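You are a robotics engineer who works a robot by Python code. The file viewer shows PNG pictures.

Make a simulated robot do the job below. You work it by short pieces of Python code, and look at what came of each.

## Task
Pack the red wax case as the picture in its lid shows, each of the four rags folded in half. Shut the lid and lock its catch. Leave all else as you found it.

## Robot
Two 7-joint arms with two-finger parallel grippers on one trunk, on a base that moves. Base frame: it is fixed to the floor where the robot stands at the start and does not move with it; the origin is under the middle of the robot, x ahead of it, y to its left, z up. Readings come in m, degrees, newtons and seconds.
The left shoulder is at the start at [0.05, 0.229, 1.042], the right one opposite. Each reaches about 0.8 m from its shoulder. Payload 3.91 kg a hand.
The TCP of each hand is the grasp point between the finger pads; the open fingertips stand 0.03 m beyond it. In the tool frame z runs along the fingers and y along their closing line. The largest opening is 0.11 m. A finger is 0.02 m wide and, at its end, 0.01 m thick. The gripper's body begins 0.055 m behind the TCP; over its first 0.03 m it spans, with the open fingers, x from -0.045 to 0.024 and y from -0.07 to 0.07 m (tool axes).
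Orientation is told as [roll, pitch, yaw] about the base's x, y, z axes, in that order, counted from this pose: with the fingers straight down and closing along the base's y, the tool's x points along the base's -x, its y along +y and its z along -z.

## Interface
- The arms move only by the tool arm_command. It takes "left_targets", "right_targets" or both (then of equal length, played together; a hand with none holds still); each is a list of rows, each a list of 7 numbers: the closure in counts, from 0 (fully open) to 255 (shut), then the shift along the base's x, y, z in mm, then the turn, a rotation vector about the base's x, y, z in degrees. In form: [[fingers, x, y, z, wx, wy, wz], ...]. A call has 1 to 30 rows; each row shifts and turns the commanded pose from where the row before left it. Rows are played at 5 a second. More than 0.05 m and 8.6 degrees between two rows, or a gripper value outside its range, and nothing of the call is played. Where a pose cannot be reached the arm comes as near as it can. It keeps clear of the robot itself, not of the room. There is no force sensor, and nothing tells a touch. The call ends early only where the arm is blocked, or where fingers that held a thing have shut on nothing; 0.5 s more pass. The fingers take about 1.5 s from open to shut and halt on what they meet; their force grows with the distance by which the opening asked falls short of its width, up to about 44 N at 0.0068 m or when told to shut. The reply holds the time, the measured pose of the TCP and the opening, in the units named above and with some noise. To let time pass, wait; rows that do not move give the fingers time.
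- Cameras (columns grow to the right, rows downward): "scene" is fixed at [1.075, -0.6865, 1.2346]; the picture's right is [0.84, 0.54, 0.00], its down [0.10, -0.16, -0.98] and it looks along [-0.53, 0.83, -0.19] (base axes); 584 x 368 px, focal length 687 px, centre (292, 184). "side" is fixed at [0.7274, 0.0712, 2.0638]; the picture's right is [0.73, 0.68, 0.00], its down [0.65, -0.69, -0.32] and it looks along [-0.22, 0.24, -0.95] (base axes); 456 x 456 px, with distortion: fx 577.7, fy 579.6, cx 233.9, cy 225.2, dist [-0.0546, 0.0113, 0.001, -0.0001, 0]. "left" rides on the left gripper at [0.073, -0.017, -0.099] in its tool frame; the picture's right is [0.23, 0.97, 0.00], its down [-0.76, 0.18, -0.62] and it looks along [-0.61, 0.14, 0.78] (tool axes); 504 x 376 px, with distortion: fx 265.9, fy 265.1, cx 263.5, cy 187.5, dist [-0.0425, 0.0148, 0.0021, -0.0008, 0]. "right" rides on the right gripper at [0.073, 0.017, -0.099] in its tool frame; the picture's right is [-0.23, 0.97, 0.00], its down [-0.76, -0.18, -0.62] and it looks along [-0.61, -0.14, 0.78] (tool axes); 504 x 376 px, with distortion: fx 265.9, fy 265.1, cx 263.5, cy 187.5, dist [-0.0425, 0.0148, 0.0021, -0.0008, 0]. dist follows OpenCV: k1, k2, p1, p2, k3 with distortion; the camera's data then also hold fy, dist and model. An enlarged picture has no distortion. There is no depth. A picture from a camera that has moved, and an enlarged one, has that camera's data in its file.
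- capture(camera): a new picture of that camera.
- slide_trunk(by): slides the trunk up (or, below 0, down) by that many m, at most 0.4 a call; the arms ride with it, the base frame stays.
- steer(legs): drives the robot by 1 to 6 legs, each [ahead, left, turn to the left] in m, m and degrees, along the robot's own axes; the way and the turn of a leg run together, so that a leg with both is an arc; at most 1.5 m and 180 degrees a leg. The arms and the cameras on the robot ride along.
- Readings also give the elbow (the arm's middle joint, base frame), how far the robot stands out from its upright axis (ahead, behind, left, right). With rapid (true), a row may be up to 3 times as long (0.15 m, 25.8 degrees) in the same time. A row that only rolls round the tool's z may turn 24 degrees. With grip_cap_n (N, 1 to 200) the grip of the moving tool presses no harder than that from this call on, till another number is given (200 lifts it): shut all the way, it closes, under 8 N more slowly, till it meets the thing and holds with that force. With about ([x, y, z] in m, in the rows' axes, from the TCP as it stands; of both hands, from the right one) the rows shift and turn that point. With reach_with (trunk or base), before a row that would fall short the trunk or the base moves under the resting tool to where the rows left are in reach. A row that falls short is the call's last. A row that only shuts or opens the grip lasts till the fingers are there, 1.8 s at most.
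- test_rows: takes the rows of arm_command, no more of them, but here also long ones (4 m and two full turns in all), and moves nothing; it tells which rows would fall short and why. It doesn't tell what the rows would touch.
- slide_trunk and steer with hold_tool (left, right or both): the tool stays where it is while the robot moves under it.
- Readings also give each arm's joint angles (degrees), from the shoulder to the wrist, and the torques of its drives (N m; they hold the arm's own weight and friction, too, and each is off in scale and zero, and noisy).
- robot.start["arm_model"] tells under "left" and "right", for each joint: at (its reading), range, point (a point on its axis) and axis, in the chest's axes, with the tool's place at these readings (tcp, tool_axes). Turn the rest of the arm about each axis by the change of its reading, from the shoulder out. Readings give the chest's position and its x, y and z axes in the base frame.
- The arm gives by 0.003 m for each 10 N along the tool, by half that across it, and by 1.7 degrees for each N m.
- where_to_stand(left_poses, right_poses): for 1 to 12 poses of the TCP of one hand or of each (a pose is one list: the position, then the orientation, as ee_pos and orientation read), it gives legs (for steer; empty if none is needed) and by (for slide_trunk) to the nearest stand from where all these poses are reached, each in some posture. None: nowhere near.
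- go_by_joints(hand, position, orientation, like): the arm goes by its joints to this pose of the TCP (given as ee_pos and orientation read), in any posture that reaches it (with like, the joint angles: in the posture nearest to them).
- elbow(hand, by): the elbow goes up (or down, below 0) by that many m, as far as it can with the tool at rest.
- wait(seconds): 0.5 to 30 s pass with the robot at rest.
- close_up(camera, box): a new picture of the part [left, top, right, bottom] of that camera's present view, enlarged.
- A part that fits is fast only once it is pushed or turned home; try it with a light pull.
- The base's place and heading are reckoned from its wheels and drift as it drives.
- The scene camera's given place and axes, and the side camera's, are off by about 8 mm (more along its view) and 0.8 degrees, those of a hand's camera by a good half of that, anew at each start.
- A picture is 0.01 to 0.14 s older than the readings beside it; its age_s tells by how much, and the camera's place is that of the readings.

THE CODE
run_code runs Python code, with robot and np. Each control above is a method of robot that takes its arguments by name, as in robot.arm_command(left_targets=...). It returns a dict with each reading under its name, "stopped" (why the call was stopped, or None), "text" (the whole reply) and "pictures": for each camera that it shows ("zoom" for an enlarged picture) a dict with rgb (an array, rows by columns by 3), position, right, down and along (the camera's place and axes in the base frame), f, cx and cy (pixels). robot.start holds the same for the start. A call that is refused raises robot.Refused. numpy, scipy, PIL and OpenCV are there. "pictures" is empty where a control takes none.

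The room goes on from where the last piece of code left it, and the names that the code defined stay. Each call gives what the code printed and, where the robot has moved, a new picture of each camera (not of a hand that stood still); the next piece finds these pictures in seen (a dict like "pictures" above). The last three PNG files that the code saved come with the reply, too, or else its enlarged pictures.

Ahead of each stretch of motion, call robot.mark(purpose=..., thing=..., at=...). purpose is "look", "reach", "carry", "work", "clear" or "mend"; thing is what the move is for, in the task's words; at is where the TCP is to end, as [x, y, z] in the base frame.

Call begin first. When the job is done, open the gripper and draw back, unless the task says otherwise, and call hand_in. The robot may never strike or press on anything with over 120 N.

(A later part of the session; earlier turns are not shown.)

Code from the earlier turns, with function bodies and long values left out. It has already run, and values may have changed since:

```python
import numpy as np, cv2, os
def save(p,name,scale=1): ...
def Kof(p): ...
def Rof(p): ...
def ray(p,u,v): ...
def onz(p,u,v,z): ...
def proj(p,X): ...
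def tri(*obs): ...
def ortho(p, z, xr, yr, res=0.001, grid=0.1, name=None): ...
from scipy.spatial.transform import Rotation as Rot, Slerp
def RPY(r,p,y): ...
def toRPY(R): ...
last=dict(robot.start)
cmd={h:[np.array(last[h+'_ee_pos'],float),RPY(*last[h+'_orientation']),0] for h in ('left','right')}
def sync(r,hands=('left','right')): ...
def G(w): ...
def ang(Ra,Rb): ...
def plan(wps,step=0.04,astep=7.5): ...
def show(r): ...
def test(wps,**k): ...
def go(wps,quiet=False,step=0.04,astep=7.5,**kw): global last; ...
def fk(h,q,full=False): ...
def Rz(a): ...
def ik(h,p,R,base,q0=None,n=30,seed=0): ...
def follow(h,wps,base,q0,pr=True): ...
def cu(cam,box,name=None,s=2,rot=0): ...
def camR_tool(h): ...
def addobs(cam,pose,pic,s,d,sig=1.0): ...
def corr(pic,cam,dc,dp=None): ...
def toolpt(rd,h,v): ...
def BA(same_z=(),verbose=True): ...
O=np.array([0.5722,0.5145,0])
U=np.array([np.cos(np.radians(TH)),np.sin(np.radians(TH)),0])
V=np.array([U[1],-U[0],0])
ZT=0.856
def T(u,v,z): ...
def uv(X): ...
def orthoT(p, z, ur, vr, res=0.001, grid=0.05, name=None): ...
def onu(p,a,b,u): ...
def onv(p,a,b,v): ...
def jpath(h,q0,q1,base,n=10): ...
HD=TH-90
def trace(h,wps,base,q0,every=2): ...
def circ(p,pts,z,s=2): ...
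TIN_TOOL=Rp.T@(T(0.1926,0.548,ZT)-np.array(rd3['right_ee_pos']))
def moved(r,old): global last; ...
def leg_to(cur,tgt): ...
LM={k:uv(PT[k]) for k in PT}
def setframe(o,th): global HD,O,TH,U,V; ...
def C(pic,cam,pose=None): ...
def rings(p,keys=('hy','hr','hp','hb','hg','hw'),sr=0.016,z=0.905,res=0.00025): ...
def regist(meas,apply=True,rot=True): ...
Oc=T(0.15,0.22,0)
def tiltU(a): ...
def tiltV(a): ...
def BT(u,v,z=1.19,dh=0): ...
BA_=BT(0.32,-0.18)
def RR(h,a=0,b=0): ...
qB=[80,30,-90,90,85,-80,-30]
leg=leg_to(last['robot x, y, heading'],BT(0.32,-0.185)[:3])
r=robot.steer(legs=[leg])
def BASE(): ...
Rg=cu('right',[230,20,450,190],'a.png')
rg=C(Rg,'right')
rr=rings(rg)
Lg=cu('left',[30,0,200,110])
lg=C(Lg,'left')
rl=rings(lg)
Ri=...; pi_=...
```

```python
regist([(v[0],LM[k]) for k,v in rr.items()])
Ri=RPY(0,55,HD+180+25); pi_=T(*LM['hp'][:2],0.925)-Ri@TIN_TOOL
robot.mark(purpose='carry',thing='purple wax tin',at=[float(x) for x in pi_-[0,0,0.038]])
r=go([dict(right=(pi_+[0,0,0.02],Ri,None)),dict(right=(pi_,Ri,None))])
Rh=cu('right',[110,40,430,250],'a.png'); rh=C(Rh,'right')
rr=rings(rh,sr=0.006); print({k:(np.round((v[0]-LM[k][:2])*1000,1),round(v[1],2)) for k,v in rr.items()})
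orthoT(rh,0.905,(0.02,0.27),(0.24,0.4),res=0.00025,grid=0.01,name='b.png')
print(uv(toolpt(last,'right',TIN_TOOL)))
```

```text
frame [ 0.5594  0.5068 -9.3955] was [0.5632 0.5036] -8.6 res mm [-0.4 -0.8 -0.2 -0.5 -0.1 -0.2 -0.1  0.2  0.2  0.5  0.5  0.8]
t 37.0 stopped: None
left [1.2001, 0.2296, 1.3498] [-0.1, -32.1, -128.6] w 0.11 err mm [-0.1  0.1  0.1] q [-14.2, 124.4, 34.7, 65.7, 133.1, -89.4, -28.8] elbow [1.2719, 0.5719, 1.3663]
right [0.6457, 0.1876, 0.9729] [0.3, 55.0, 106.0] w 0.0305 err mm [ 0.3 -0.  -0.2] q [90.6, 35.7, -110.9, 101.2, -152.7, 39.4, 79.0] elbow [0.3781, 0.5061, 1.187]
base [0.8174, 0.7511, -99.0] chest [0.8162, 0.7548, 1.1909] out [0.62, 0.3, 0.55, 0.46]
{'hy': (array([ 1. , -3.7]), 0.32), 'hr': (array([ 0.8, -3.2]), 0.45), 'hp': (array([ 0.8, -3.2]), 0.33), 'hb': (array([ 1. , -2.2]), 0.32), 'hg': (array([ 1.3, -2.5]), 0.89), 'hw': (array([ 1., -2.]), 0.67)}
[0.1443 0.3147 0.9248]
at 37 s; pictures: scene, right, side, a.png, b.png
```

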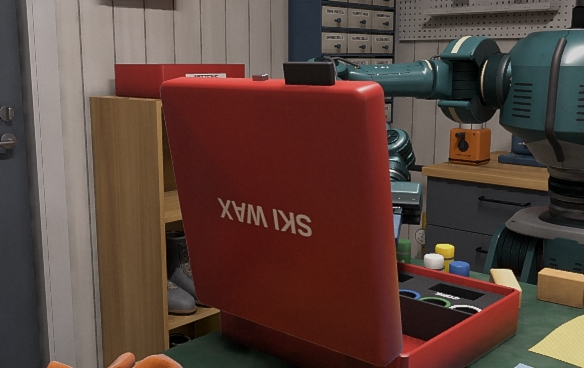

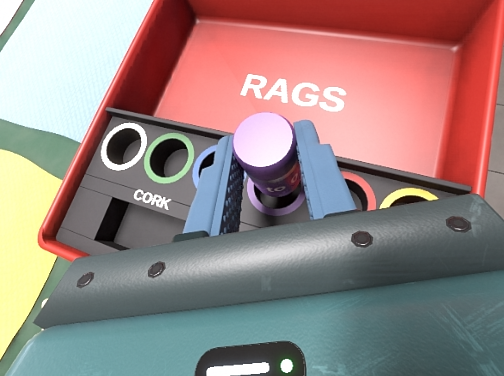

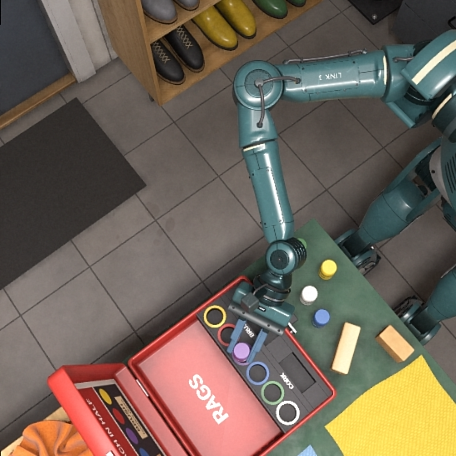

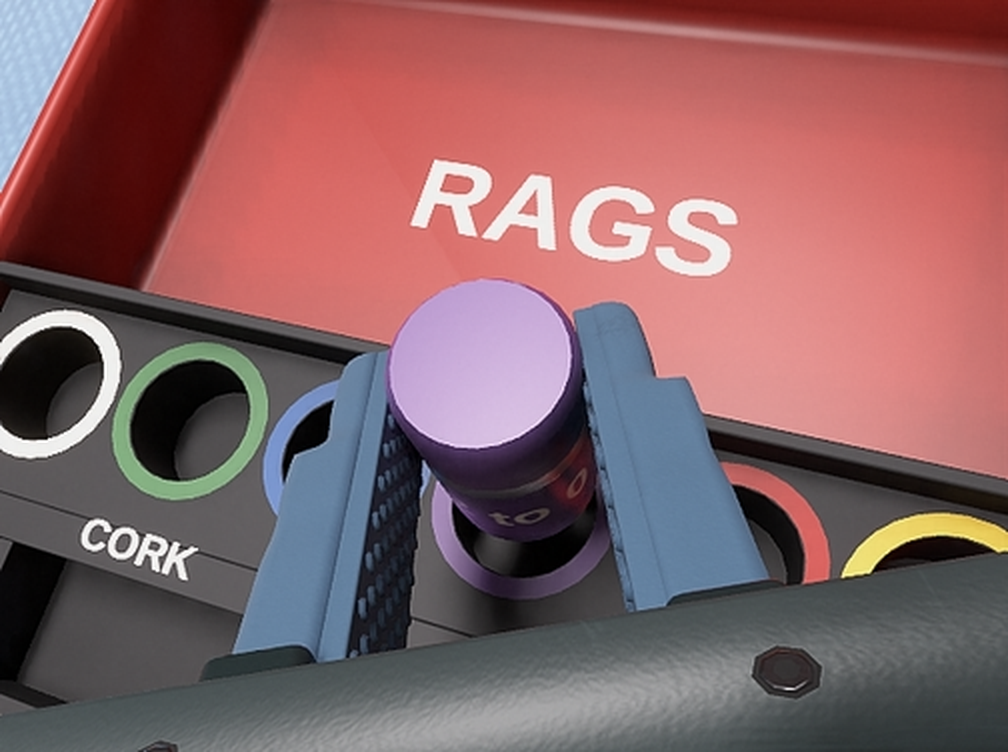

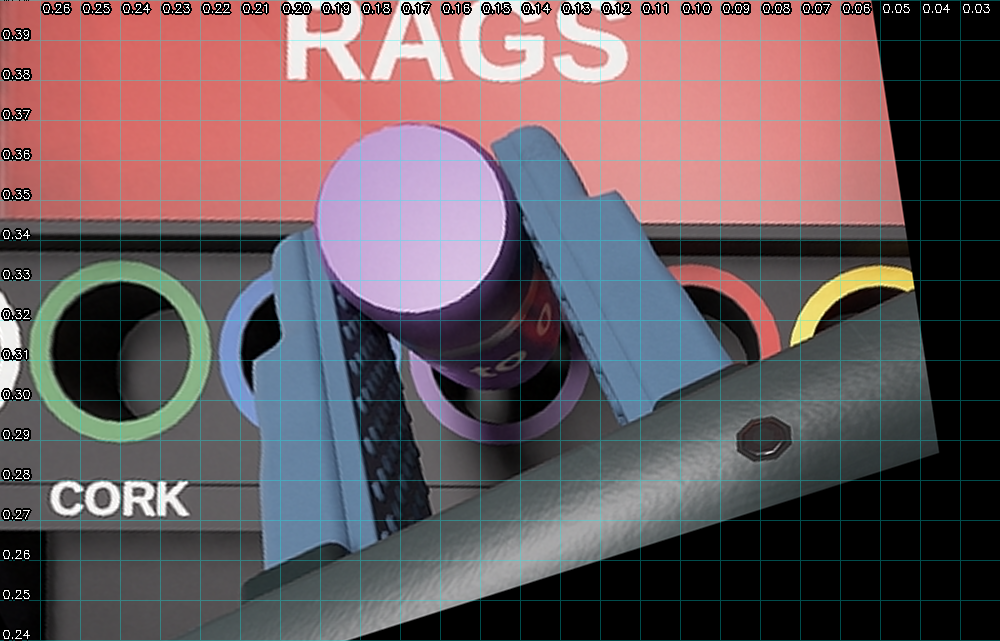

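```python
Sp=cu('side',[205,315,281,391]); sp=C(Sp,'side')
orthoT(sp,0.978,(0.11,0.18),(0.28,0.35),res=0.0001,grid=0.005,name='a.png')
print(circ(rh,[(389,370),(410,312),(487,280),(555,305),(573,358),(545,420),(470,448),(410,425)],0.9778))
```

```text
(array([0.1429, 0.3151, 0.0146]), np.float64(0.000431669516676959))
at 37 s; pictures: a.png
```

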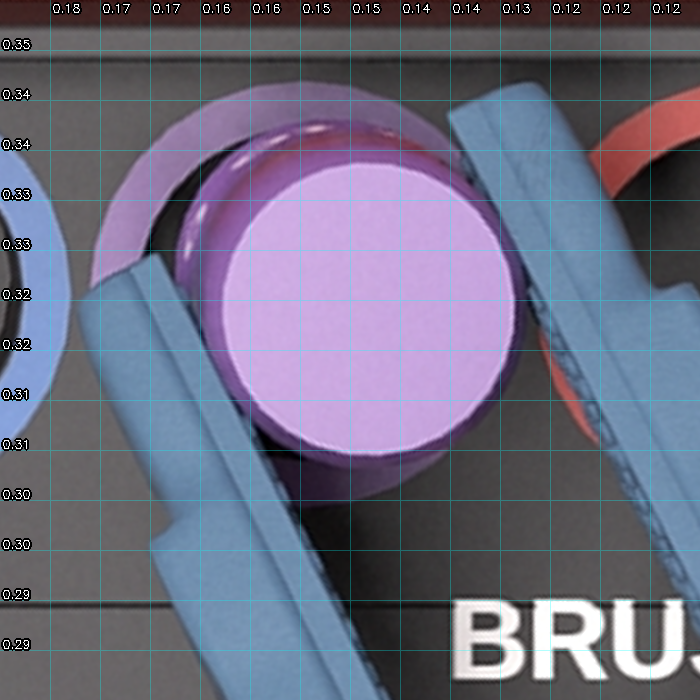

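```python
p1=pi_+0.0012*U-0.0036*V
r=go([dict(right=(p1-[0,0,0.012],Ri,None),step=0.008),dict(right=(p1-[0,0,0.037],Ri,None),step=0.007)])
print(r['right_joint torques'])
Z=cu('right',[180,70,380,220],'a.png')
```

```text
t 38.4 stopped: None
left [1.2001, 0.2295, 1.3497] [-0.1, -32.1, -128.6] w 0.11 err mm [-0.1  0.   0. ] q [-14.2, 124.4, 34.7, 65.7, 133.1, -89.4, -28.8] elbow [1.2719, 0.5719, 1.3663]
right [0.6476, 0.1905, 0.9366] [0.4, 55.0, 106.0] w 0.0305 err mm [ 0.4 -0.5  0.5] q [84.3, 35.0, -109.4, 99.2, -159.2, 39.3, 81.1] elbow [0.382, 0.5059, 1.1579]
base [0.8174, 0.7511, -99.0] chest [0.8163, 0.7548, 1.1909] out [0.62, 0.3, 0.55, 0.46]
[13.51, 0.15, 4.9, -0.27, -0.87, -0.42, 0.05]
at 38 s; pictures: scene, right, side, a.png
```

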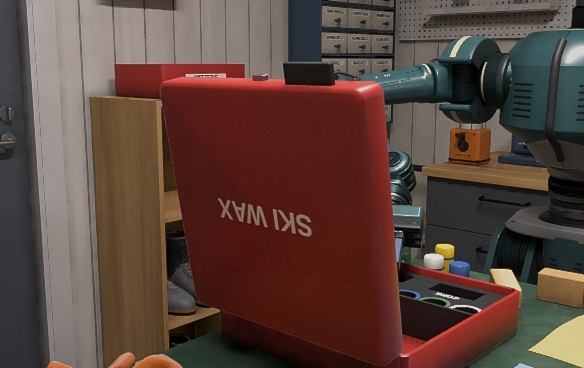

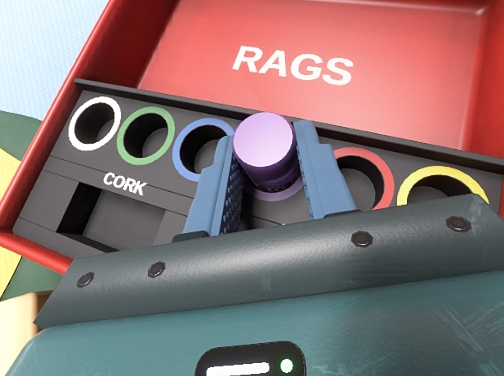

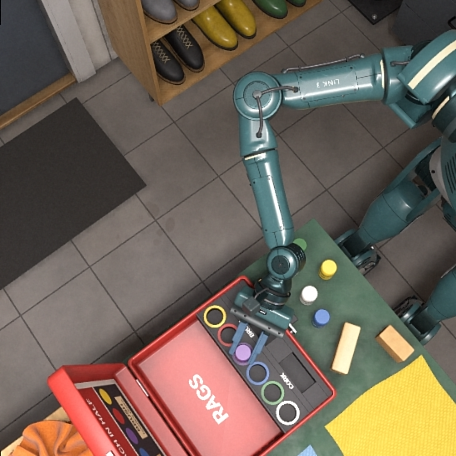

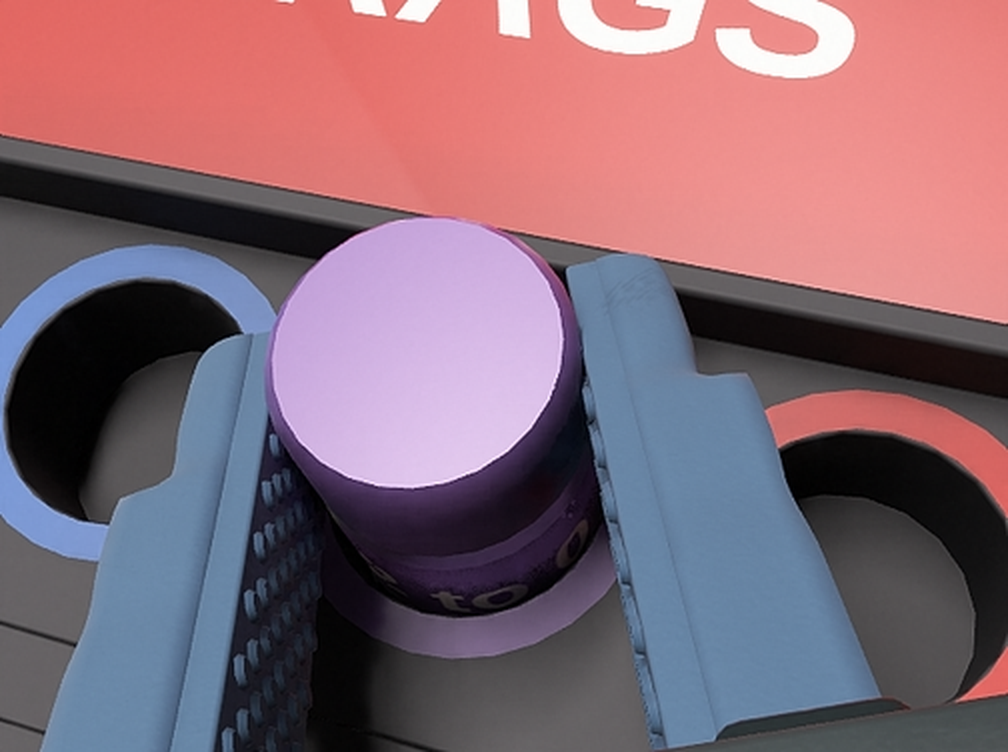

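```python
def RR(h,a=0,b=0,yaw=0): return tiltU(a)@tiltV(b)@RPY(0,0,HD-90+yaw)     # both hand cameras on the robot's left side
print(RR('left')[:,0],U)
W0=0.055
yR,yL=np.array([0.376,0.1425]),np.array([0.590,0.155]); yaw=-np.degrees(np.arctan2(yL[1]-yR[1],yL[0]-yR[0])); print(yaw)
pR=T(*yR,0.98);pL=T(*yL,0.98)
Rm=Slerp([0,1],Rot.from_matrix([Ri,RR('right',0,0,yaw)]))
w=[dict(right=(None,None,G(0.044))),dict(right=(cmd['right'][0]+[0,0,0.045]-0.02*V,Ri,None),step=0.025),dict(right=(T(0.26,0.21,1.03),Rm(0.5).as_matrix(),G(W0))),dict(right=(pR,RR('right',0,0,yaw),None))]
test(w); q=trace('right',w,BASE(),last['right_joint angles'])
oL=ik('left',pL+[0,0,0.02],RR('left',0,0,yaw),BASE(),q0=[85,40,-95,100,80,-85,-30])[0]; print(oL)
jpath('left',last['left_joint angles'],oL[1],BASE())
for name,uc,v,z,a in [('yellow',0.483,0.15,0.886,0),('lift',0.45,0.17,1.09,15),('mid',0.3,0.3,1.09,30),('over',0.168,0.43,1.08,40),('touch',0.168,0.46,0.99,40),('laid',0.168,0.375,0.90,22)]:
    for h,s,q0 in(('right',1,q),('left',-1,oL[1])):
        print(name,h,ik(h,T(uc-s*0.107,v,z),RR(h,a),BASE(),q0=q0)[0])
```

```text
[ 0.9866 -0.1632  0.    ] [ 0.9866 -0.1632  0.    ]
-3.3429176790625434
{'right': 15} every row is in reach
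0 tcp [0.138 0.297 0.936] wrist [0.072 0.156 1.045] elb [-0.18  0.03  1.16] cam [0.125 0.27  1.067] [  84.   35. -109.  100. -160.   39.   81.] 4.4 0.0
2 tcp [0.138 0.277 0.981] wrist [0.072 0.136 1.09 ] elb [-0.19  0.02  1.18] cam [0.125 0.25  1.112] [  90.   38. -109.  108. -154.   44.   79.] 10.1 0.0
4 tcp [0.179 0.255 0.997] wrist [0.108 0.136 1.128] elb [-0.16  0.04  1.23] cam [0.181 0.241 1.131] [  99.   32. -113.  108. -134.   44.   65.] 29.7 0.0
6 tcp [0.219 0.232 1.014] wrist [0.151 0.139 1.164] elb [-0.12  0.05  1.26] cam [0.239 0.229 1.147] [ 105.   24. -113.  104. -114.   46.   47.] 34.4 0.0
8 tcp [0.26 0.21 1.03] wrist [0.2   0.142 1.197] elb [-0.08  0.06  1.27] cam [0.298 0.214 1.159] [ 107.   16. -109.   98.  -96.   53.   29.] 38.4 0.0
10 tcp [0.299 0.188 1.013] wrist [0.254 0.145 1.193] elb [-0.03  0.07  1.26] cam [0.355 0.196 1.135] [ 105.    7. -107.   89.  -87.   60.   16.] 29.7 0.0
12 tcp [0.337 0.165 0.997] wrist [0.313 0.145 1.184] elb [0.03 0.07 1.25] cam [0.411 0.174 1.109] [ 101.   -4. -105.   78.  -80.   69.    4.] 19.2 0.0
14 tcp [0.376 0.143 0.98 ] wrist [0.376 0.143 1.17 ] elb [0.09 0.06 1.21] cam [0.466 0.148 1.08 ] [ 94. -15. -99.  63. -82.  82.  -9.] 7.7 0.0
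(25.2, array([ 90.,  70., -90., 102.,  90., -90., -62.]), array([1.297, 0.498, 1.191]), np.float64(0.0))
0.0 tcp [0.677 0.174 1.35 ] wrist [0.727 0.086 1.511] elbow [ 0.694 -0.175  1.366] cam [0.741 0.061 1.387]
0.1 tcp [0.735 0.141 1.315] wrist [0.772 0.054 1.48 ] elbow [ 0.712 -0.208  1.346] cam [0.79  0.025 1.357]
0.2 tcp [0.774 0.112 1.268] wrist [0.808 0.033 1.437] elbow [ 0.727 -0.232  1.319] cam [ 0.826 -0.002  1.316]
0.3 tcp [0.793 0.093 1.213] wrist [0.83  0.024 1.386] elbow [ 0.739 -0.246  1.288] cam [ 0.849 -0.017  1.267]
0.4 tcp [0.793 0.086 1.157] wrist [0.835 0.028 1.333] elbow [ 0.748 -0.249  1.255] cam [ 0.857 -0.016  1.216]
0.5 tcp [0.775 0.09  1.106] wrist [0.823 0.045 1.284] elbow [ 0.753 -0.241  1.225] cam [ 0.851 -0.002  1.169]
0.6 tcp [0.744 0.101 1.063] wrist [0.795 0.07  1.243] elbow [ 0.754 -0.224  1.2  ] cam [0.832 0.025 1.13 ]
0.7 tcp [0.704 0.116 1.032] wrist [0.753 0.099 1.215] elbow [ 0.753 -0.2    1.183] cam [0.802 0.059 1.104]
0.8 tcp [0.661 0.132 1.012] wrist [0.702 0.125 1.198] elbow [ 0.748 -0.171  1.175] cam [0.764 0.096 1.091]
0.9 tcp [0.621 0.145 1.003] wrist [0.645 0.144 1.191] elbow [ 0.74  -0.141  1.178] cam [0.722 0.13  1.091]
1.0 tcp [0.589 0.154 1.001] wrist [0.589 0.154 1.191] elbow [ 0.729 -0.112  1.191] cam [0.679 0.16  1.101]
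yellow right (5.1, array([  84.,  -18., -106.,   56.,  -87.,   75.,  -15.]), array([0.651, 0.437, 1.153]), np.float64(0.0))
yellow left (41.0, array([ 78.,  68., -96.,  99.,  83., -74., -58.]), array([1.291, 0.492, 1.161]), np.float64(0.0))
lift right (15.4, array([108.,  -8., -95.,  75., -86.,  85.,  -7.]), array([0.598, 0.441, 1.281]), np.float64(0.0))
lift left (24.8, array([ 98.,  71., -84., 110.,  88., -90., -51.]), array([1.299, 0.502, 1.21 ]), np.float64(0.0))
mid right (37.4, array([ 107.,   14., -103.,   82., -100.,   73.,  -19.]), array([0.48 , 0.458, 1.278]), np.float64(0.0))
mid left (35.8, array([ 95.,  41., -86.,  94.,  70., -79., -36.]), array([1.182, 0.393, 1.215]), np.float64(0.0))
over right (40.1, array([ 102.,   21., -107.,   61., -103.,   55.,  -42.]), array([0.444, 0.466, 1.247]), np.float64(0.0))
over left (30.0, array([ 95.,   7., -92.,  50.,  65., -63., -41.]), array([1.005, 0.358, 1.215]), np.float64(0.0))
touch right (37.0, array([  92.,   14., -110.,   46., -102.,   45.,  -46.]), array([0.478, 0.445, 1.195]), np.float64(0.0))
touch left (20.9, array([ 86.,  -2., -95.,  30.,  67., -51., -48.]), array([0.957, 0.366, 1.167]), np.float64(0.0))
laid right (37.4, array([  87.,   20., -110.,   58.,  -97.,   55.,  -45.]), array([0.451, 0.457, 1.17 ]), np.float64(0.0))
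laid left (28.4, array([ 80.,   5., -95.,  47.,  71., -63., -43.]), array([0.997, 0.363, 1.135]), np.float64(0.0))
at 38 s; pictures: scene, side
```

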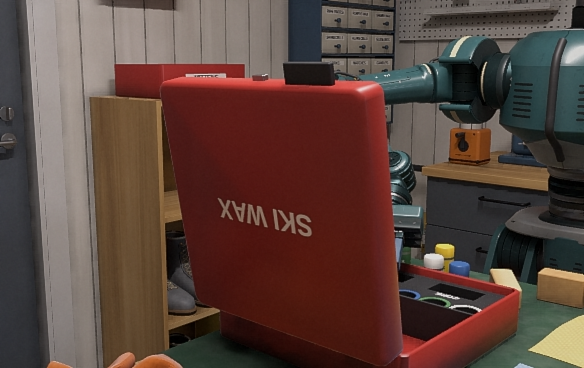

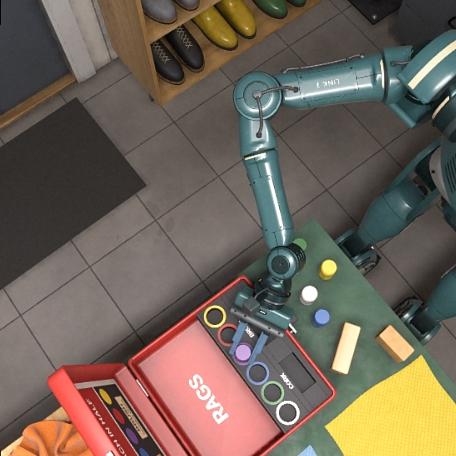

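```python
def mk(purpose,thing,at): robot.mark(purpose=purpose,thing=thing,at=[round(float(x),4) for x in at])
mk('clear','purple wax tin',w[1]['right'][0])
r=go(w[:2],quiet=True)
mk('reach','yellow rag',T(*yR,0.886))
r=go(w[2:])
mk('reach','yellow rag',T(*yL,0.886))
RL=RR('left',0,0,yaw)
r=robot.go_by_joints(hand='left',position=[float(x) for x in pL+[0,0,0.02]],orientation=[float(x) for x in toRPY(RL)],like=[float(x) for x in oL[1]]); last=r
cmd['left'][0]=pL+[0,0,0.02];cmd['left'][1]=RL; show(r)
PL=robot.capture(camera='left')['pictures']['left'];PR=robot.capture(camera='right')['pictures']['right']
orthoT(C(PL,'left'),ZT,(0.3,0.72),(-0.03,0.33),res=0.0005,name='a.png');orthoT(C(PR,'right'),ZT,(0.15,0.55),(-0.03,0.36),res=0.0005,name='b.png');
```

```text
t 42.7 stopped: None
left [1.1996, 0.2296, 1.3499] [0.0, -32.1, -128.6] w 0.11 err mm [-0.6  0.1  0.2] q [-14.2, 124.4, 34.7, 65.7, 133.1, -89.4, -28.8] elbow [1.2719, 0.5719, 1.3663]
right [0.907, 0.3042, 0.9813] [-0.1, -0.1, 167.2] w 0.0545 err mm [-0.1 -0.6  1.3] q [99.9, -17.2, -108.1, 61.4, -71.0, 76.6, -11.2] elbow [0.6469, 0.4399, 1.235]
base [0.8174, 0.7511, -99.0] chest [0.816, 0.755, 1.1909] out [0.52, 0.3, 0.55, 0.3]
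t 46.8 stopped: None
left [1.1163, 0.2574, 0.9998] [0.0, -0.2, 167.3] w 0.11 err mm [ 0.1 -0.1 -0.2] q [90.1, 69.2, -90.9, 100.5, 90.1, -89.1, -62.6] elbow [1.295, 0.5001, 1.1939]
right [0.9072, 0.3042, 0.9808] [-0.1, 0.0, 167.1] w 0.0545 err mm [ 0.1 -0.6  0.8] q [99.8, -17.3, -108.6, 61.5, -71.0, 76.1, -11.0] elbow [0.647, 0.44, 1.2372]
base [0.8174, 0.7511, -99.0] chest [0.8165, 0.7547, 1.1938] out [0.51, 0.3, 0.57, 0.3]
at 47 s; pictures: scene, right, left, side, a.png, b.png
```

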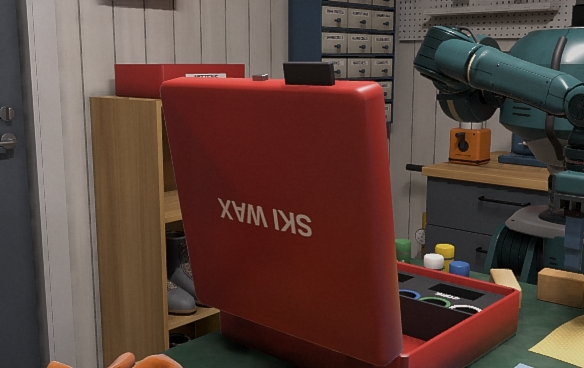

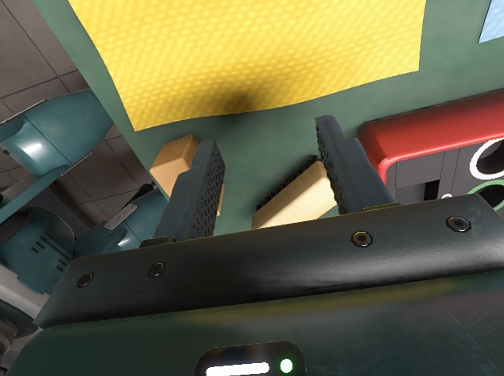

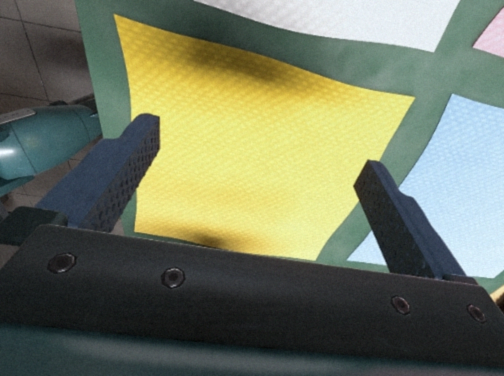

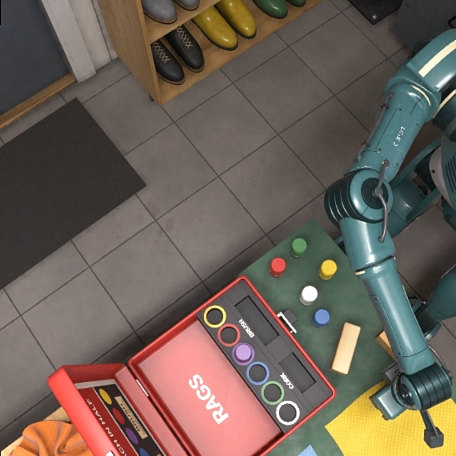

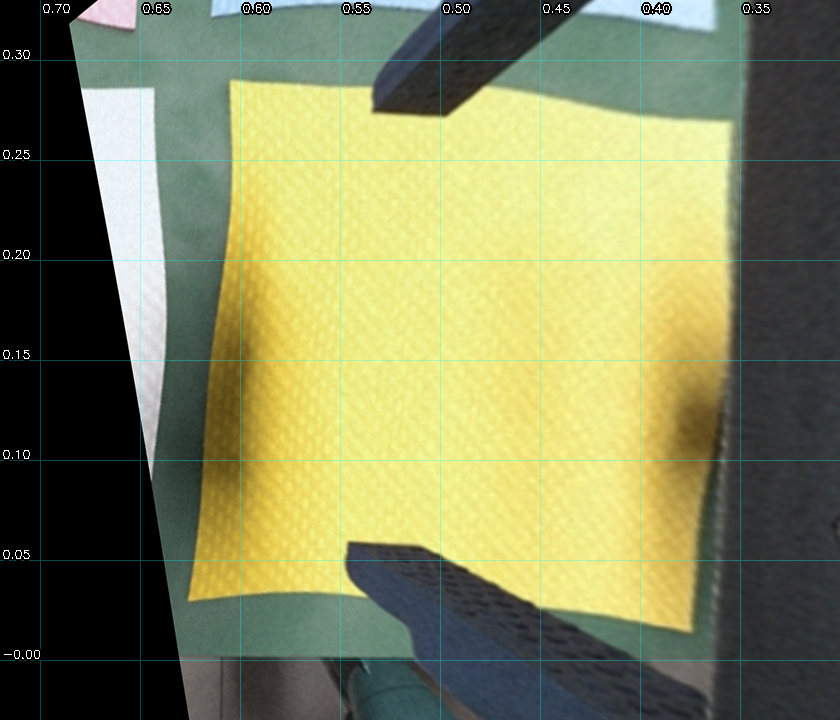

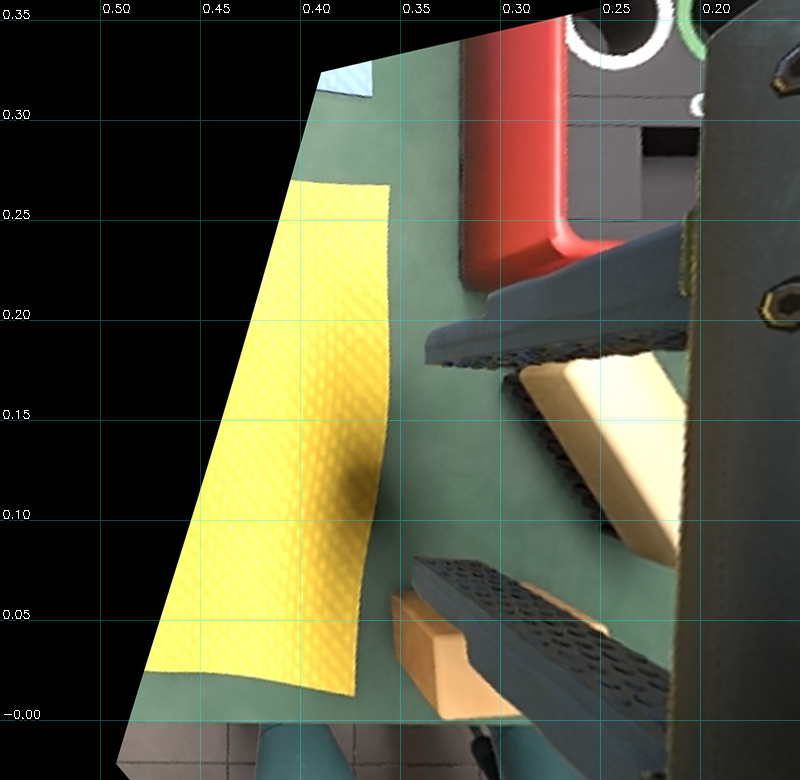

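```python
yR,yL=np.array([0.378,0.142]),np.array([0.594,0.1605]); yaw=-4.0
RL=RR('left',0,0,yaw);RRt=RR('right',0,0,yaw)
mk('reach','yellow rag',T(*yR,0.886))
r=go([dict(left=(T(*yL,0.901),RL,G(W0)),right=(T(*yR,0.901),RRt,G(W0)),step=0.025)])
print(r['left_joint torques'],r['right_joint torques'])
PL2=robot.capture(camera='left')['pictures']['left'];PR2=robot.capture(camera='right')['pictures']['right']
def zmatch(pa,pb,ur,vr,zs,res=0.0005):
    out=[]
    for z in zs:
        a=orthoT(pa,z,ur,vr,res=res,grid=0).astype(np.float32);b=orthoT(pb,z,ur,vr,res=res,grid=0).astype(np.float32)
        out.append((a,b))
    return out
orthoT(C(PL2,'left'),ZT,(0.45,0.72),(-0.0,0.33),res=0.0005,name='a.png');orthoT(C(PR2,'right'),ZT,(0.25,0.5),(-0.0,0.33),res=0.0005,name='b.png');
```

```text
t 48.1 stopped: None
left [1.1201, 0.2516, 0.9003] [0.0, -0.2, 166.6] w 0.0545 err mm [ 0.9  0.2 -0.7] q [81.8, 66.5, -97.6, 95.7, 85.3, -75.1, -64.7] elbow [1.2869, 0.49, 1.1681]
right [0.9093, 0.3044, 0.9014] [-0.1, -0.1, 166.6] w 0.0545 err mm [ 0.1 -0.6  0.4] q [91.1, -19.8, -114.2, 57.2, -75.1, 70.3, -11.3] elbow [0.6589, 0.44, 1.1881]
base [0.8174, 0.751, -99.0] chest [0.8163, 0.7549, 1.1914] out [0.5, 0.3, 0.57, 0.3]
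[10.36, 1.97, 6.03, 0.77, 0.08, -0.14, 0.05] [13.14, 1.99, 3.0, -1.64, 0.16, -0.01, 0.09]
at 48 s; pictures: scene, right, left, side, a.png, b.png
```

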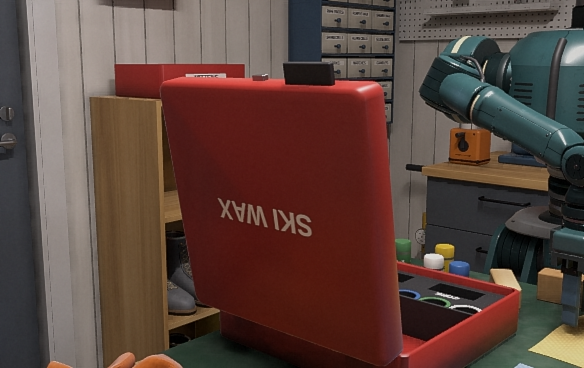

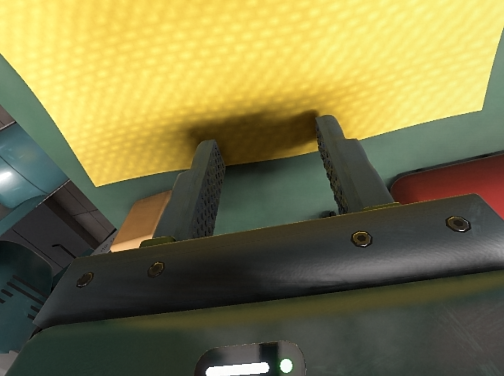

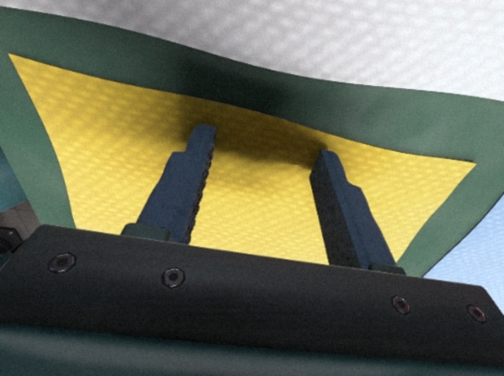

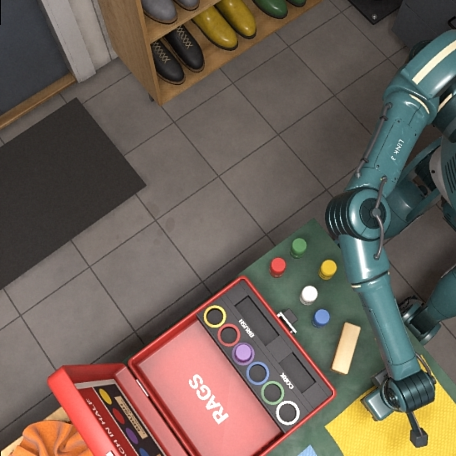

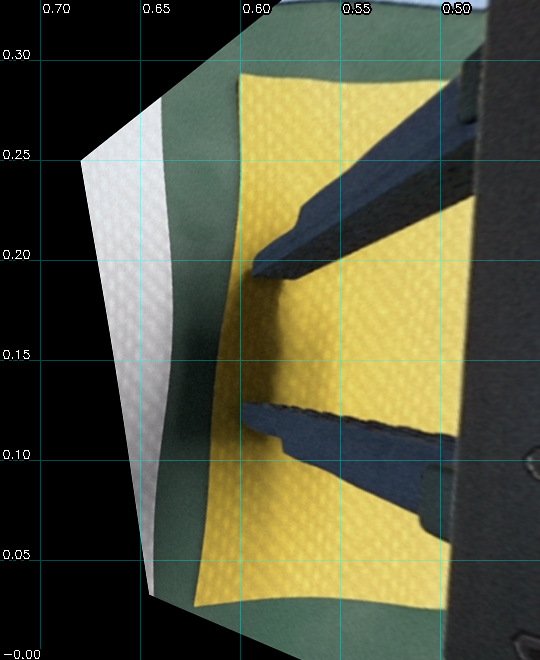

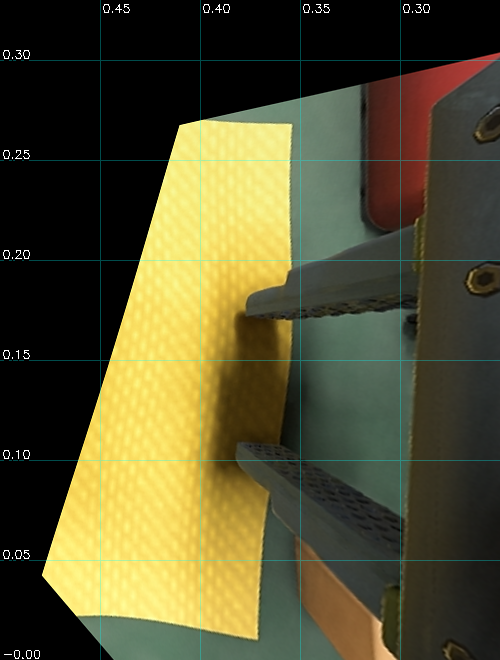

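```python
ZC={'left':0.8644,'right':0.8593}
mk('work','yellow rag',T(*yR,ZC['right']+0.027))
r=go([dict(left=(T(*yL,ZC['left']+0.027),RL,None),right=(T(yR[0],0.1412,ZC['right']+0.027),RRt,None),step=0.006)])
print(r['left_joint torques'],r['right_joint torques'])
r=go([dict(left=(None,None,255),right=(None,None,255))],grip_cap_n=40)
print(r['left_joint torques'],r['right_joint torques'])
a=cu('left',[120,60,400,270],'a.png');b=cu('right',[120,40,400,250],'b.png')
```

```text
t 48.9 stopped: None
left [1.1196, 0.2518, 0.8925] [0.1, -0.2, 166.6] w 0.0545 err mm [0.4 0.4 1.1] q [80.7, 66.1, -97.7, 95.1, 84.8, -74.0, -64.6] elbow [1.285, 0.488, 1.166]
right [0.91, 0.3049, 0.8891] [-0.1, -0.1, 166.7] w 0.0545 err mm [ 0.7 -0.8  2.8] q [89.4, -20.4, -115.0, 56.0, -75.9, 69.4, -11.6] elbow [0.6619, 0.4411, 1.18]
base [0.8174, 0.7511, -99.0] chest [0.8162, 0.7553, 1.1917] out [0.5, 0.3, 0.57, 0.3]
[7.91, 1.04, 4.64, 0.52, 0.11, 0.11, 0.04] [11.55, 0.04, 2.21, -2.15, 0.13, -0.16, 0.03]
t 54.1 stopped: None
left [1.1189, 0.2516, 0.8926] [0.1, 0.3, 166.7] w 0.0022 err mm [-0.3  0.2  1.2] q [80.8, 65.9, -97.8, 95.4, 84.2, -74.4, -63.9] elbow [1.285, 0.488, 1.166]
right [0.9097, 0.3053, 0.889] [0.0, 0.1, 166.9] w 0.0027 err mm [ 0.4 -0.4  2.7] q [89.6, -20.1, -115.0, 56.7, -76.0, 69.1, -11.4] elbow [0.6609, 0.4399, 1.181]
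base [0.8174, 0.7511, -99.0] chest [0.8162, 0.755, 1.1915] out [0.5, 0.3, 0.57, 0.3]
[8.83, 1.72, 4.58, 0.79, 0.21, -0.32, 0.0] [11.68, 0.83, 1.96, -1.46, 0.01, -0.13, 0.08]
at 54 s; pictures: scene, right, left, side, a.png, b.png
```

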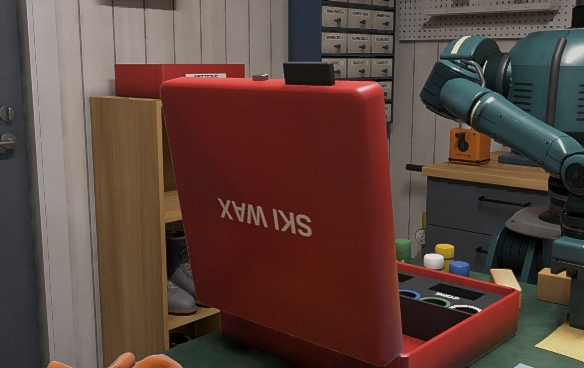

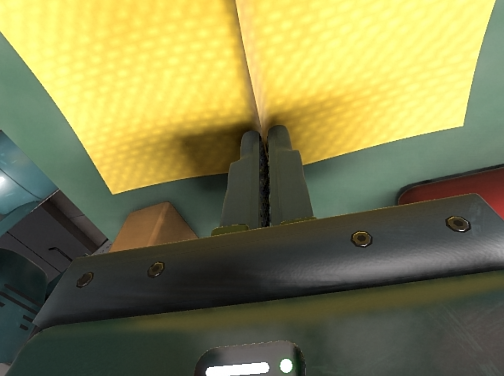

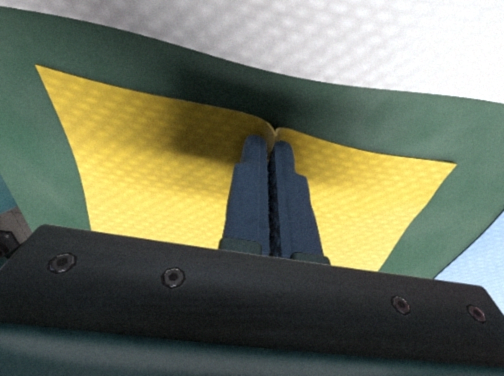

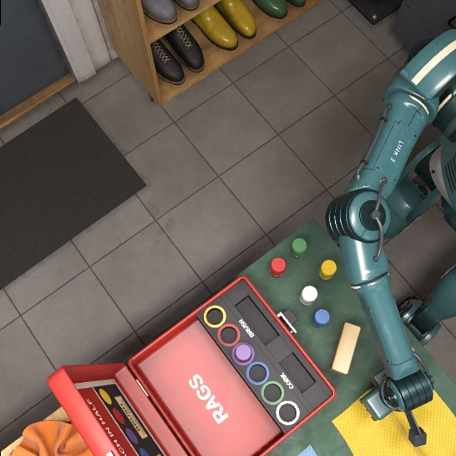

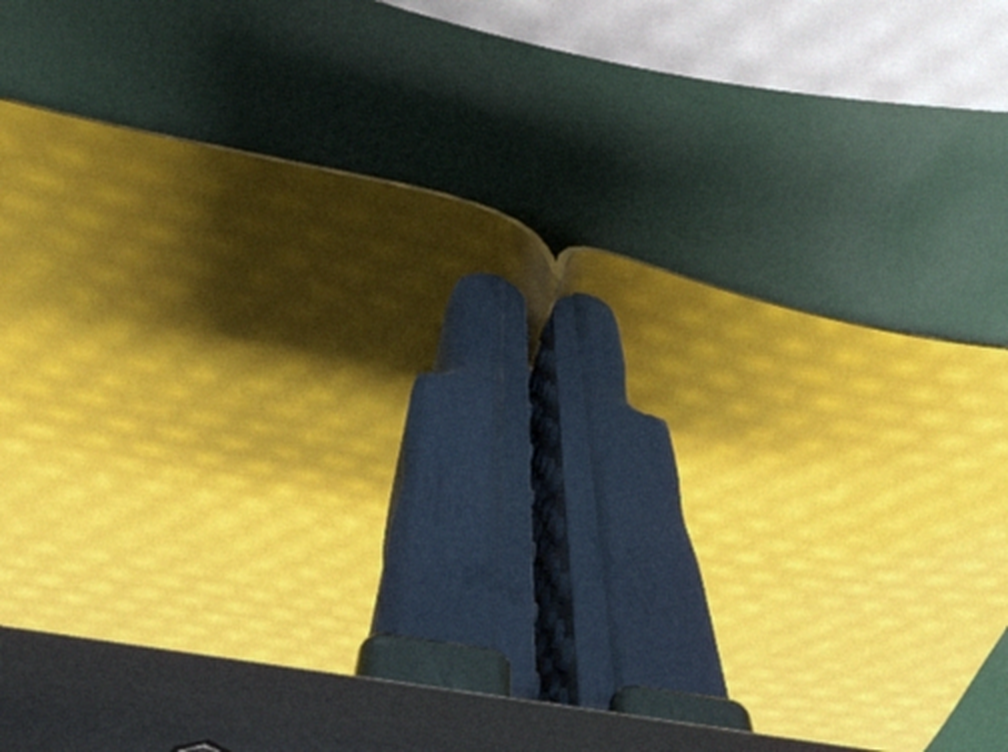

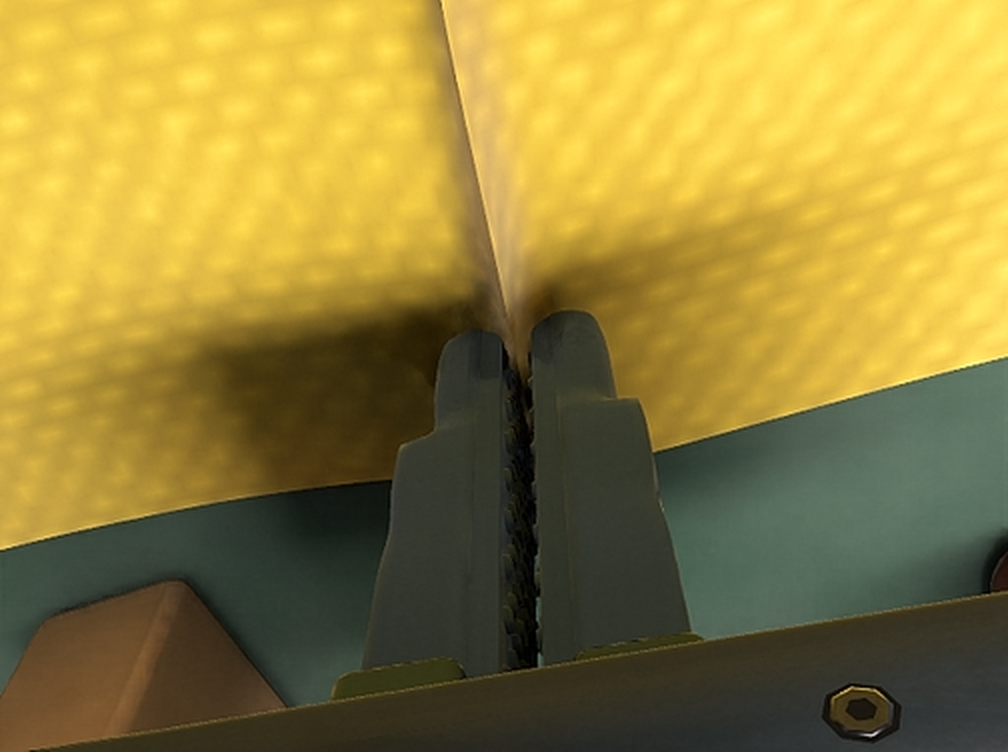

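```python
a=orthoT(C(seen['left'],'left'),ZC['left'],(0.5,0.68),(0.0,0.31),res=0.0004,grid=0.02);b=orthoT(C(seen['right'],'right'),ZC['right'],(0.3,0.48),(0.0,0.31),res=0.0004,grid=0.02)
save(np.hstack([a,b]),'a.png')
mk('work','yellow rag',T(*yR,1.03))
r=go([dict(left=(T(*yL,0.93),None,None),right=(T(*yR,0.925),None,None),step=0.02),dict(left=(T(*yL,1.045),None,None),right=(T(*yR,1.04),None,None),step=0.03)])
a=cu('left',[60,0,460,300],'b.png');b=cu('scene',[440,200,584,368],'c.png')
```

```text
t 55.9 stopped: None
left [1.1195, 0.2517, 1.045] [-0.2, 0.0, 166.7] w 0.0022 err mm [0.3 0.3 0. ] q [96.2, 68.2, -89.9, 98.2, 93.2, -95.6, -64.3] elbow [1.292, 0.4961, 1.206]
right [0.909, 0.3044, 1.0413] [-0.1, 0.3, 166.8] w 0.0027 err mm [-0.2 -0.6  1.3] q [105.3, -16.5, -103.1, 61.0, -68.4, 82.1, -11.2] elbow [0.644, 0.445, 1.2641]
base [0.8174, 0.751, -99.0] chest [0.8165, 0.7548, 1.1912] out [0.51, 0.3, 0.57, 0.3]
at 57 s; pictures: scene, right, left, side, a.png, b.png, c.png
```

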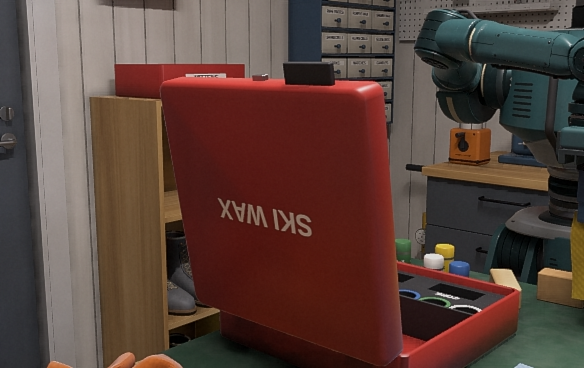

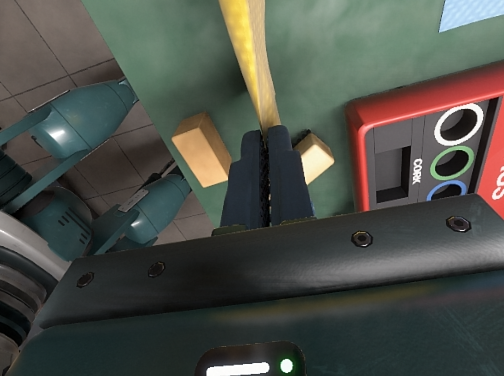

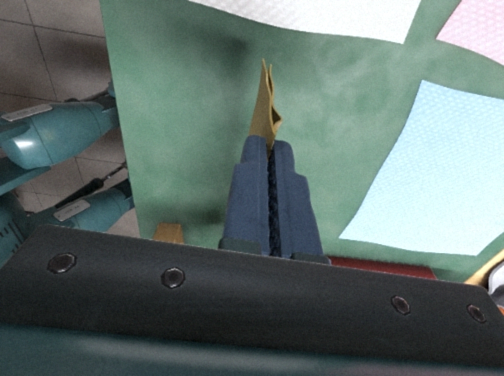

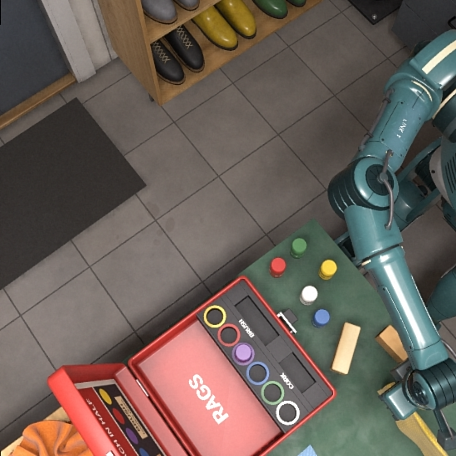

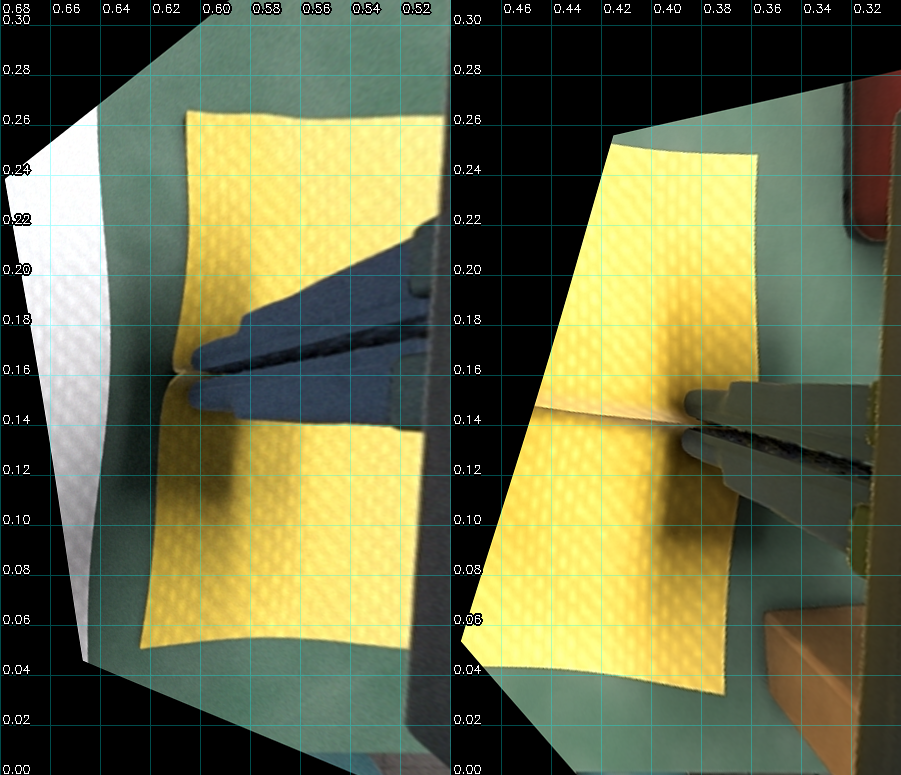

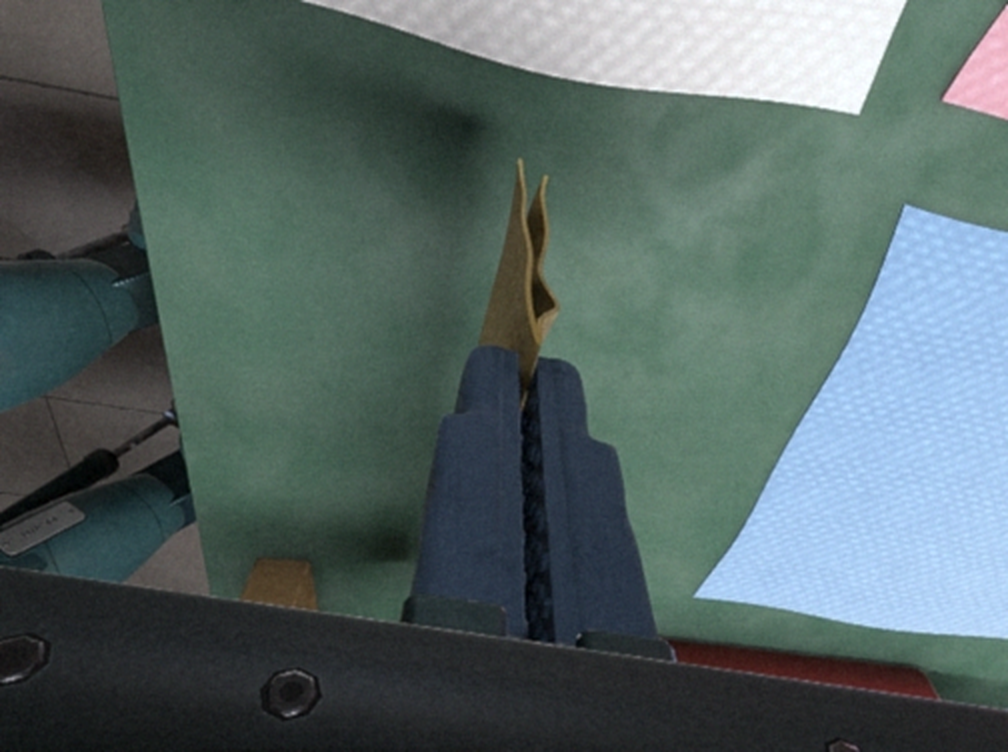

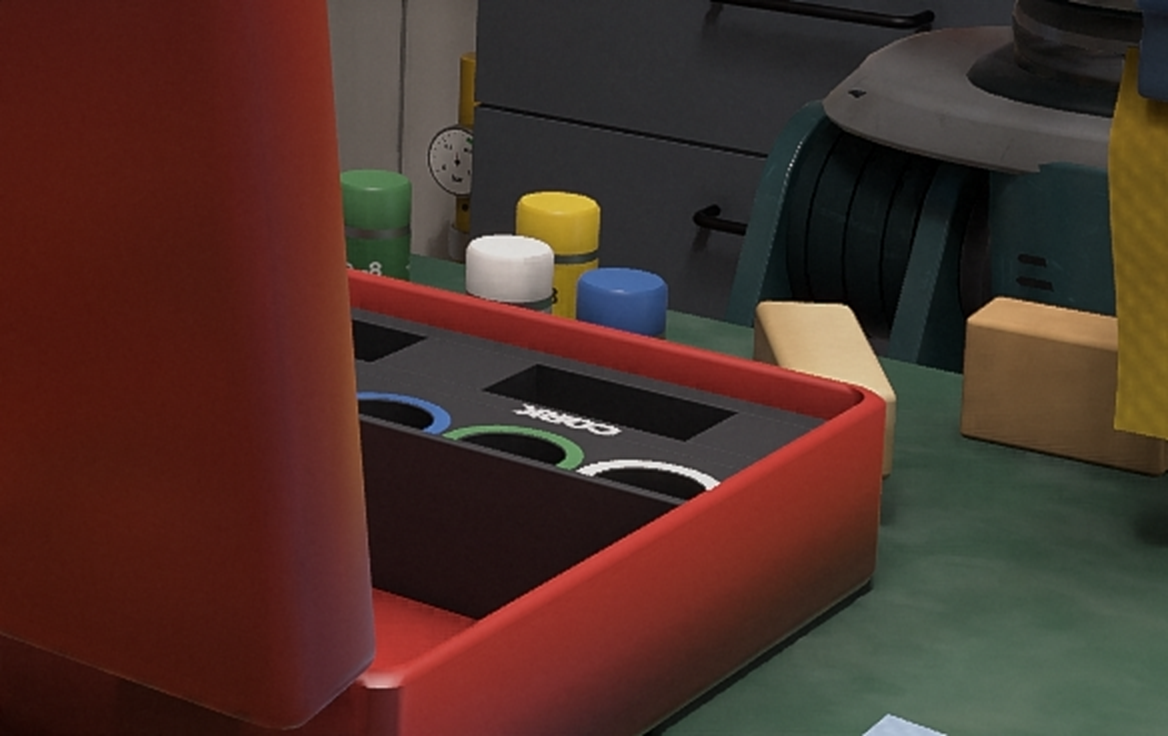

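```python
OFF={'left':np.array([0,0.003,0.004]),'right':np.zeros(3)}
def both(uc,v,z,a,sep,yaw=0,g=None,**k):
    """fingertip midpoint (uc,v,z), lean a toward +v, line turned by yaw"""
    d={}
    for h,s in(('left',1),('right',-1)):
        R=Rz(yaw)@RR(h,a); tip=T(uc+OFF[h][0],v+OFF[h][1],z+OFF[h][2])+s*sep/2*(Rz(yaw)@U)
        d[h]=(tip-0.03*R[:,2],R,g)
    d.update(k); return d
SEP=0.216
w=[both(0.43,0.19,1.06,8,SEP,-3),both(0.23,0.36,1.07,31,SEP,-0.5),both(0.172,0.44,1.055,39,SEP),both(0.169,0.472,0.992,41,SEP)]
test(w,step=0.03)
```

```text
{'left': 19, 'right': 19} every row is in reach
at 57 s; pictures: scene, side
```

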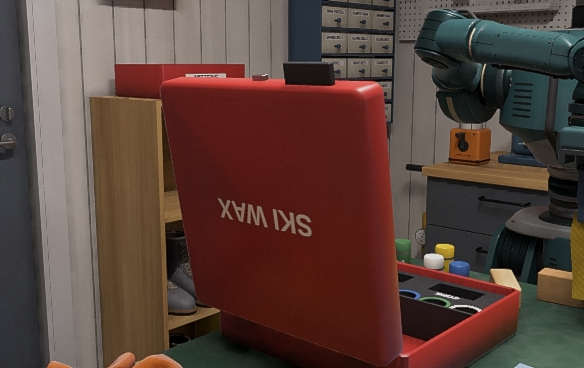

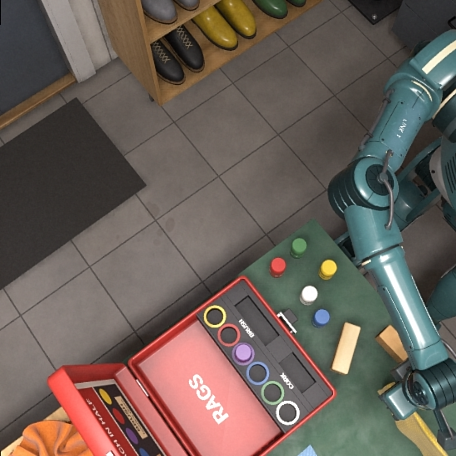

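```python
mk('carry','yellow rag',both(0.169,0.385,0.88,24,SEP)['right'][0])
r=go(w,step=0.03)
a=cu('side',[110,320,270,456],'a.png');b=cu('left',[60,0,460,300],'b.png')
```

```text
t 61.5 stopped: None
left [0.7586, 0.0125, 1.0184] [40.7, 0.0, 170.3] w 0.0022 err mm [ 0.2  0.2 -0.2] q [87.5, 0.3, -91.5, 34.5, 63.7, -54.4, -47.5] elbow [0.9689, 0.367, 1.1779]
right [0.5461, 0.0499, 1.0155] [40.9, -0.2, 170.6] w 0.0027 err mm [ 0.3 -0.6  0.9] q [97.2, 15.2, -115.6, 50.3, -98.7, 44.3, -43.0] elbow [0.4731, 0.451, 1.2211]
base [0.8174, 0.751, -99.0] chest [0.8164, 0.7548, 1.192] out [0.77, 0.3, 0.3, 0.37]
at 62 s; pictures: scene, right, left, side, a.png, b.png
```

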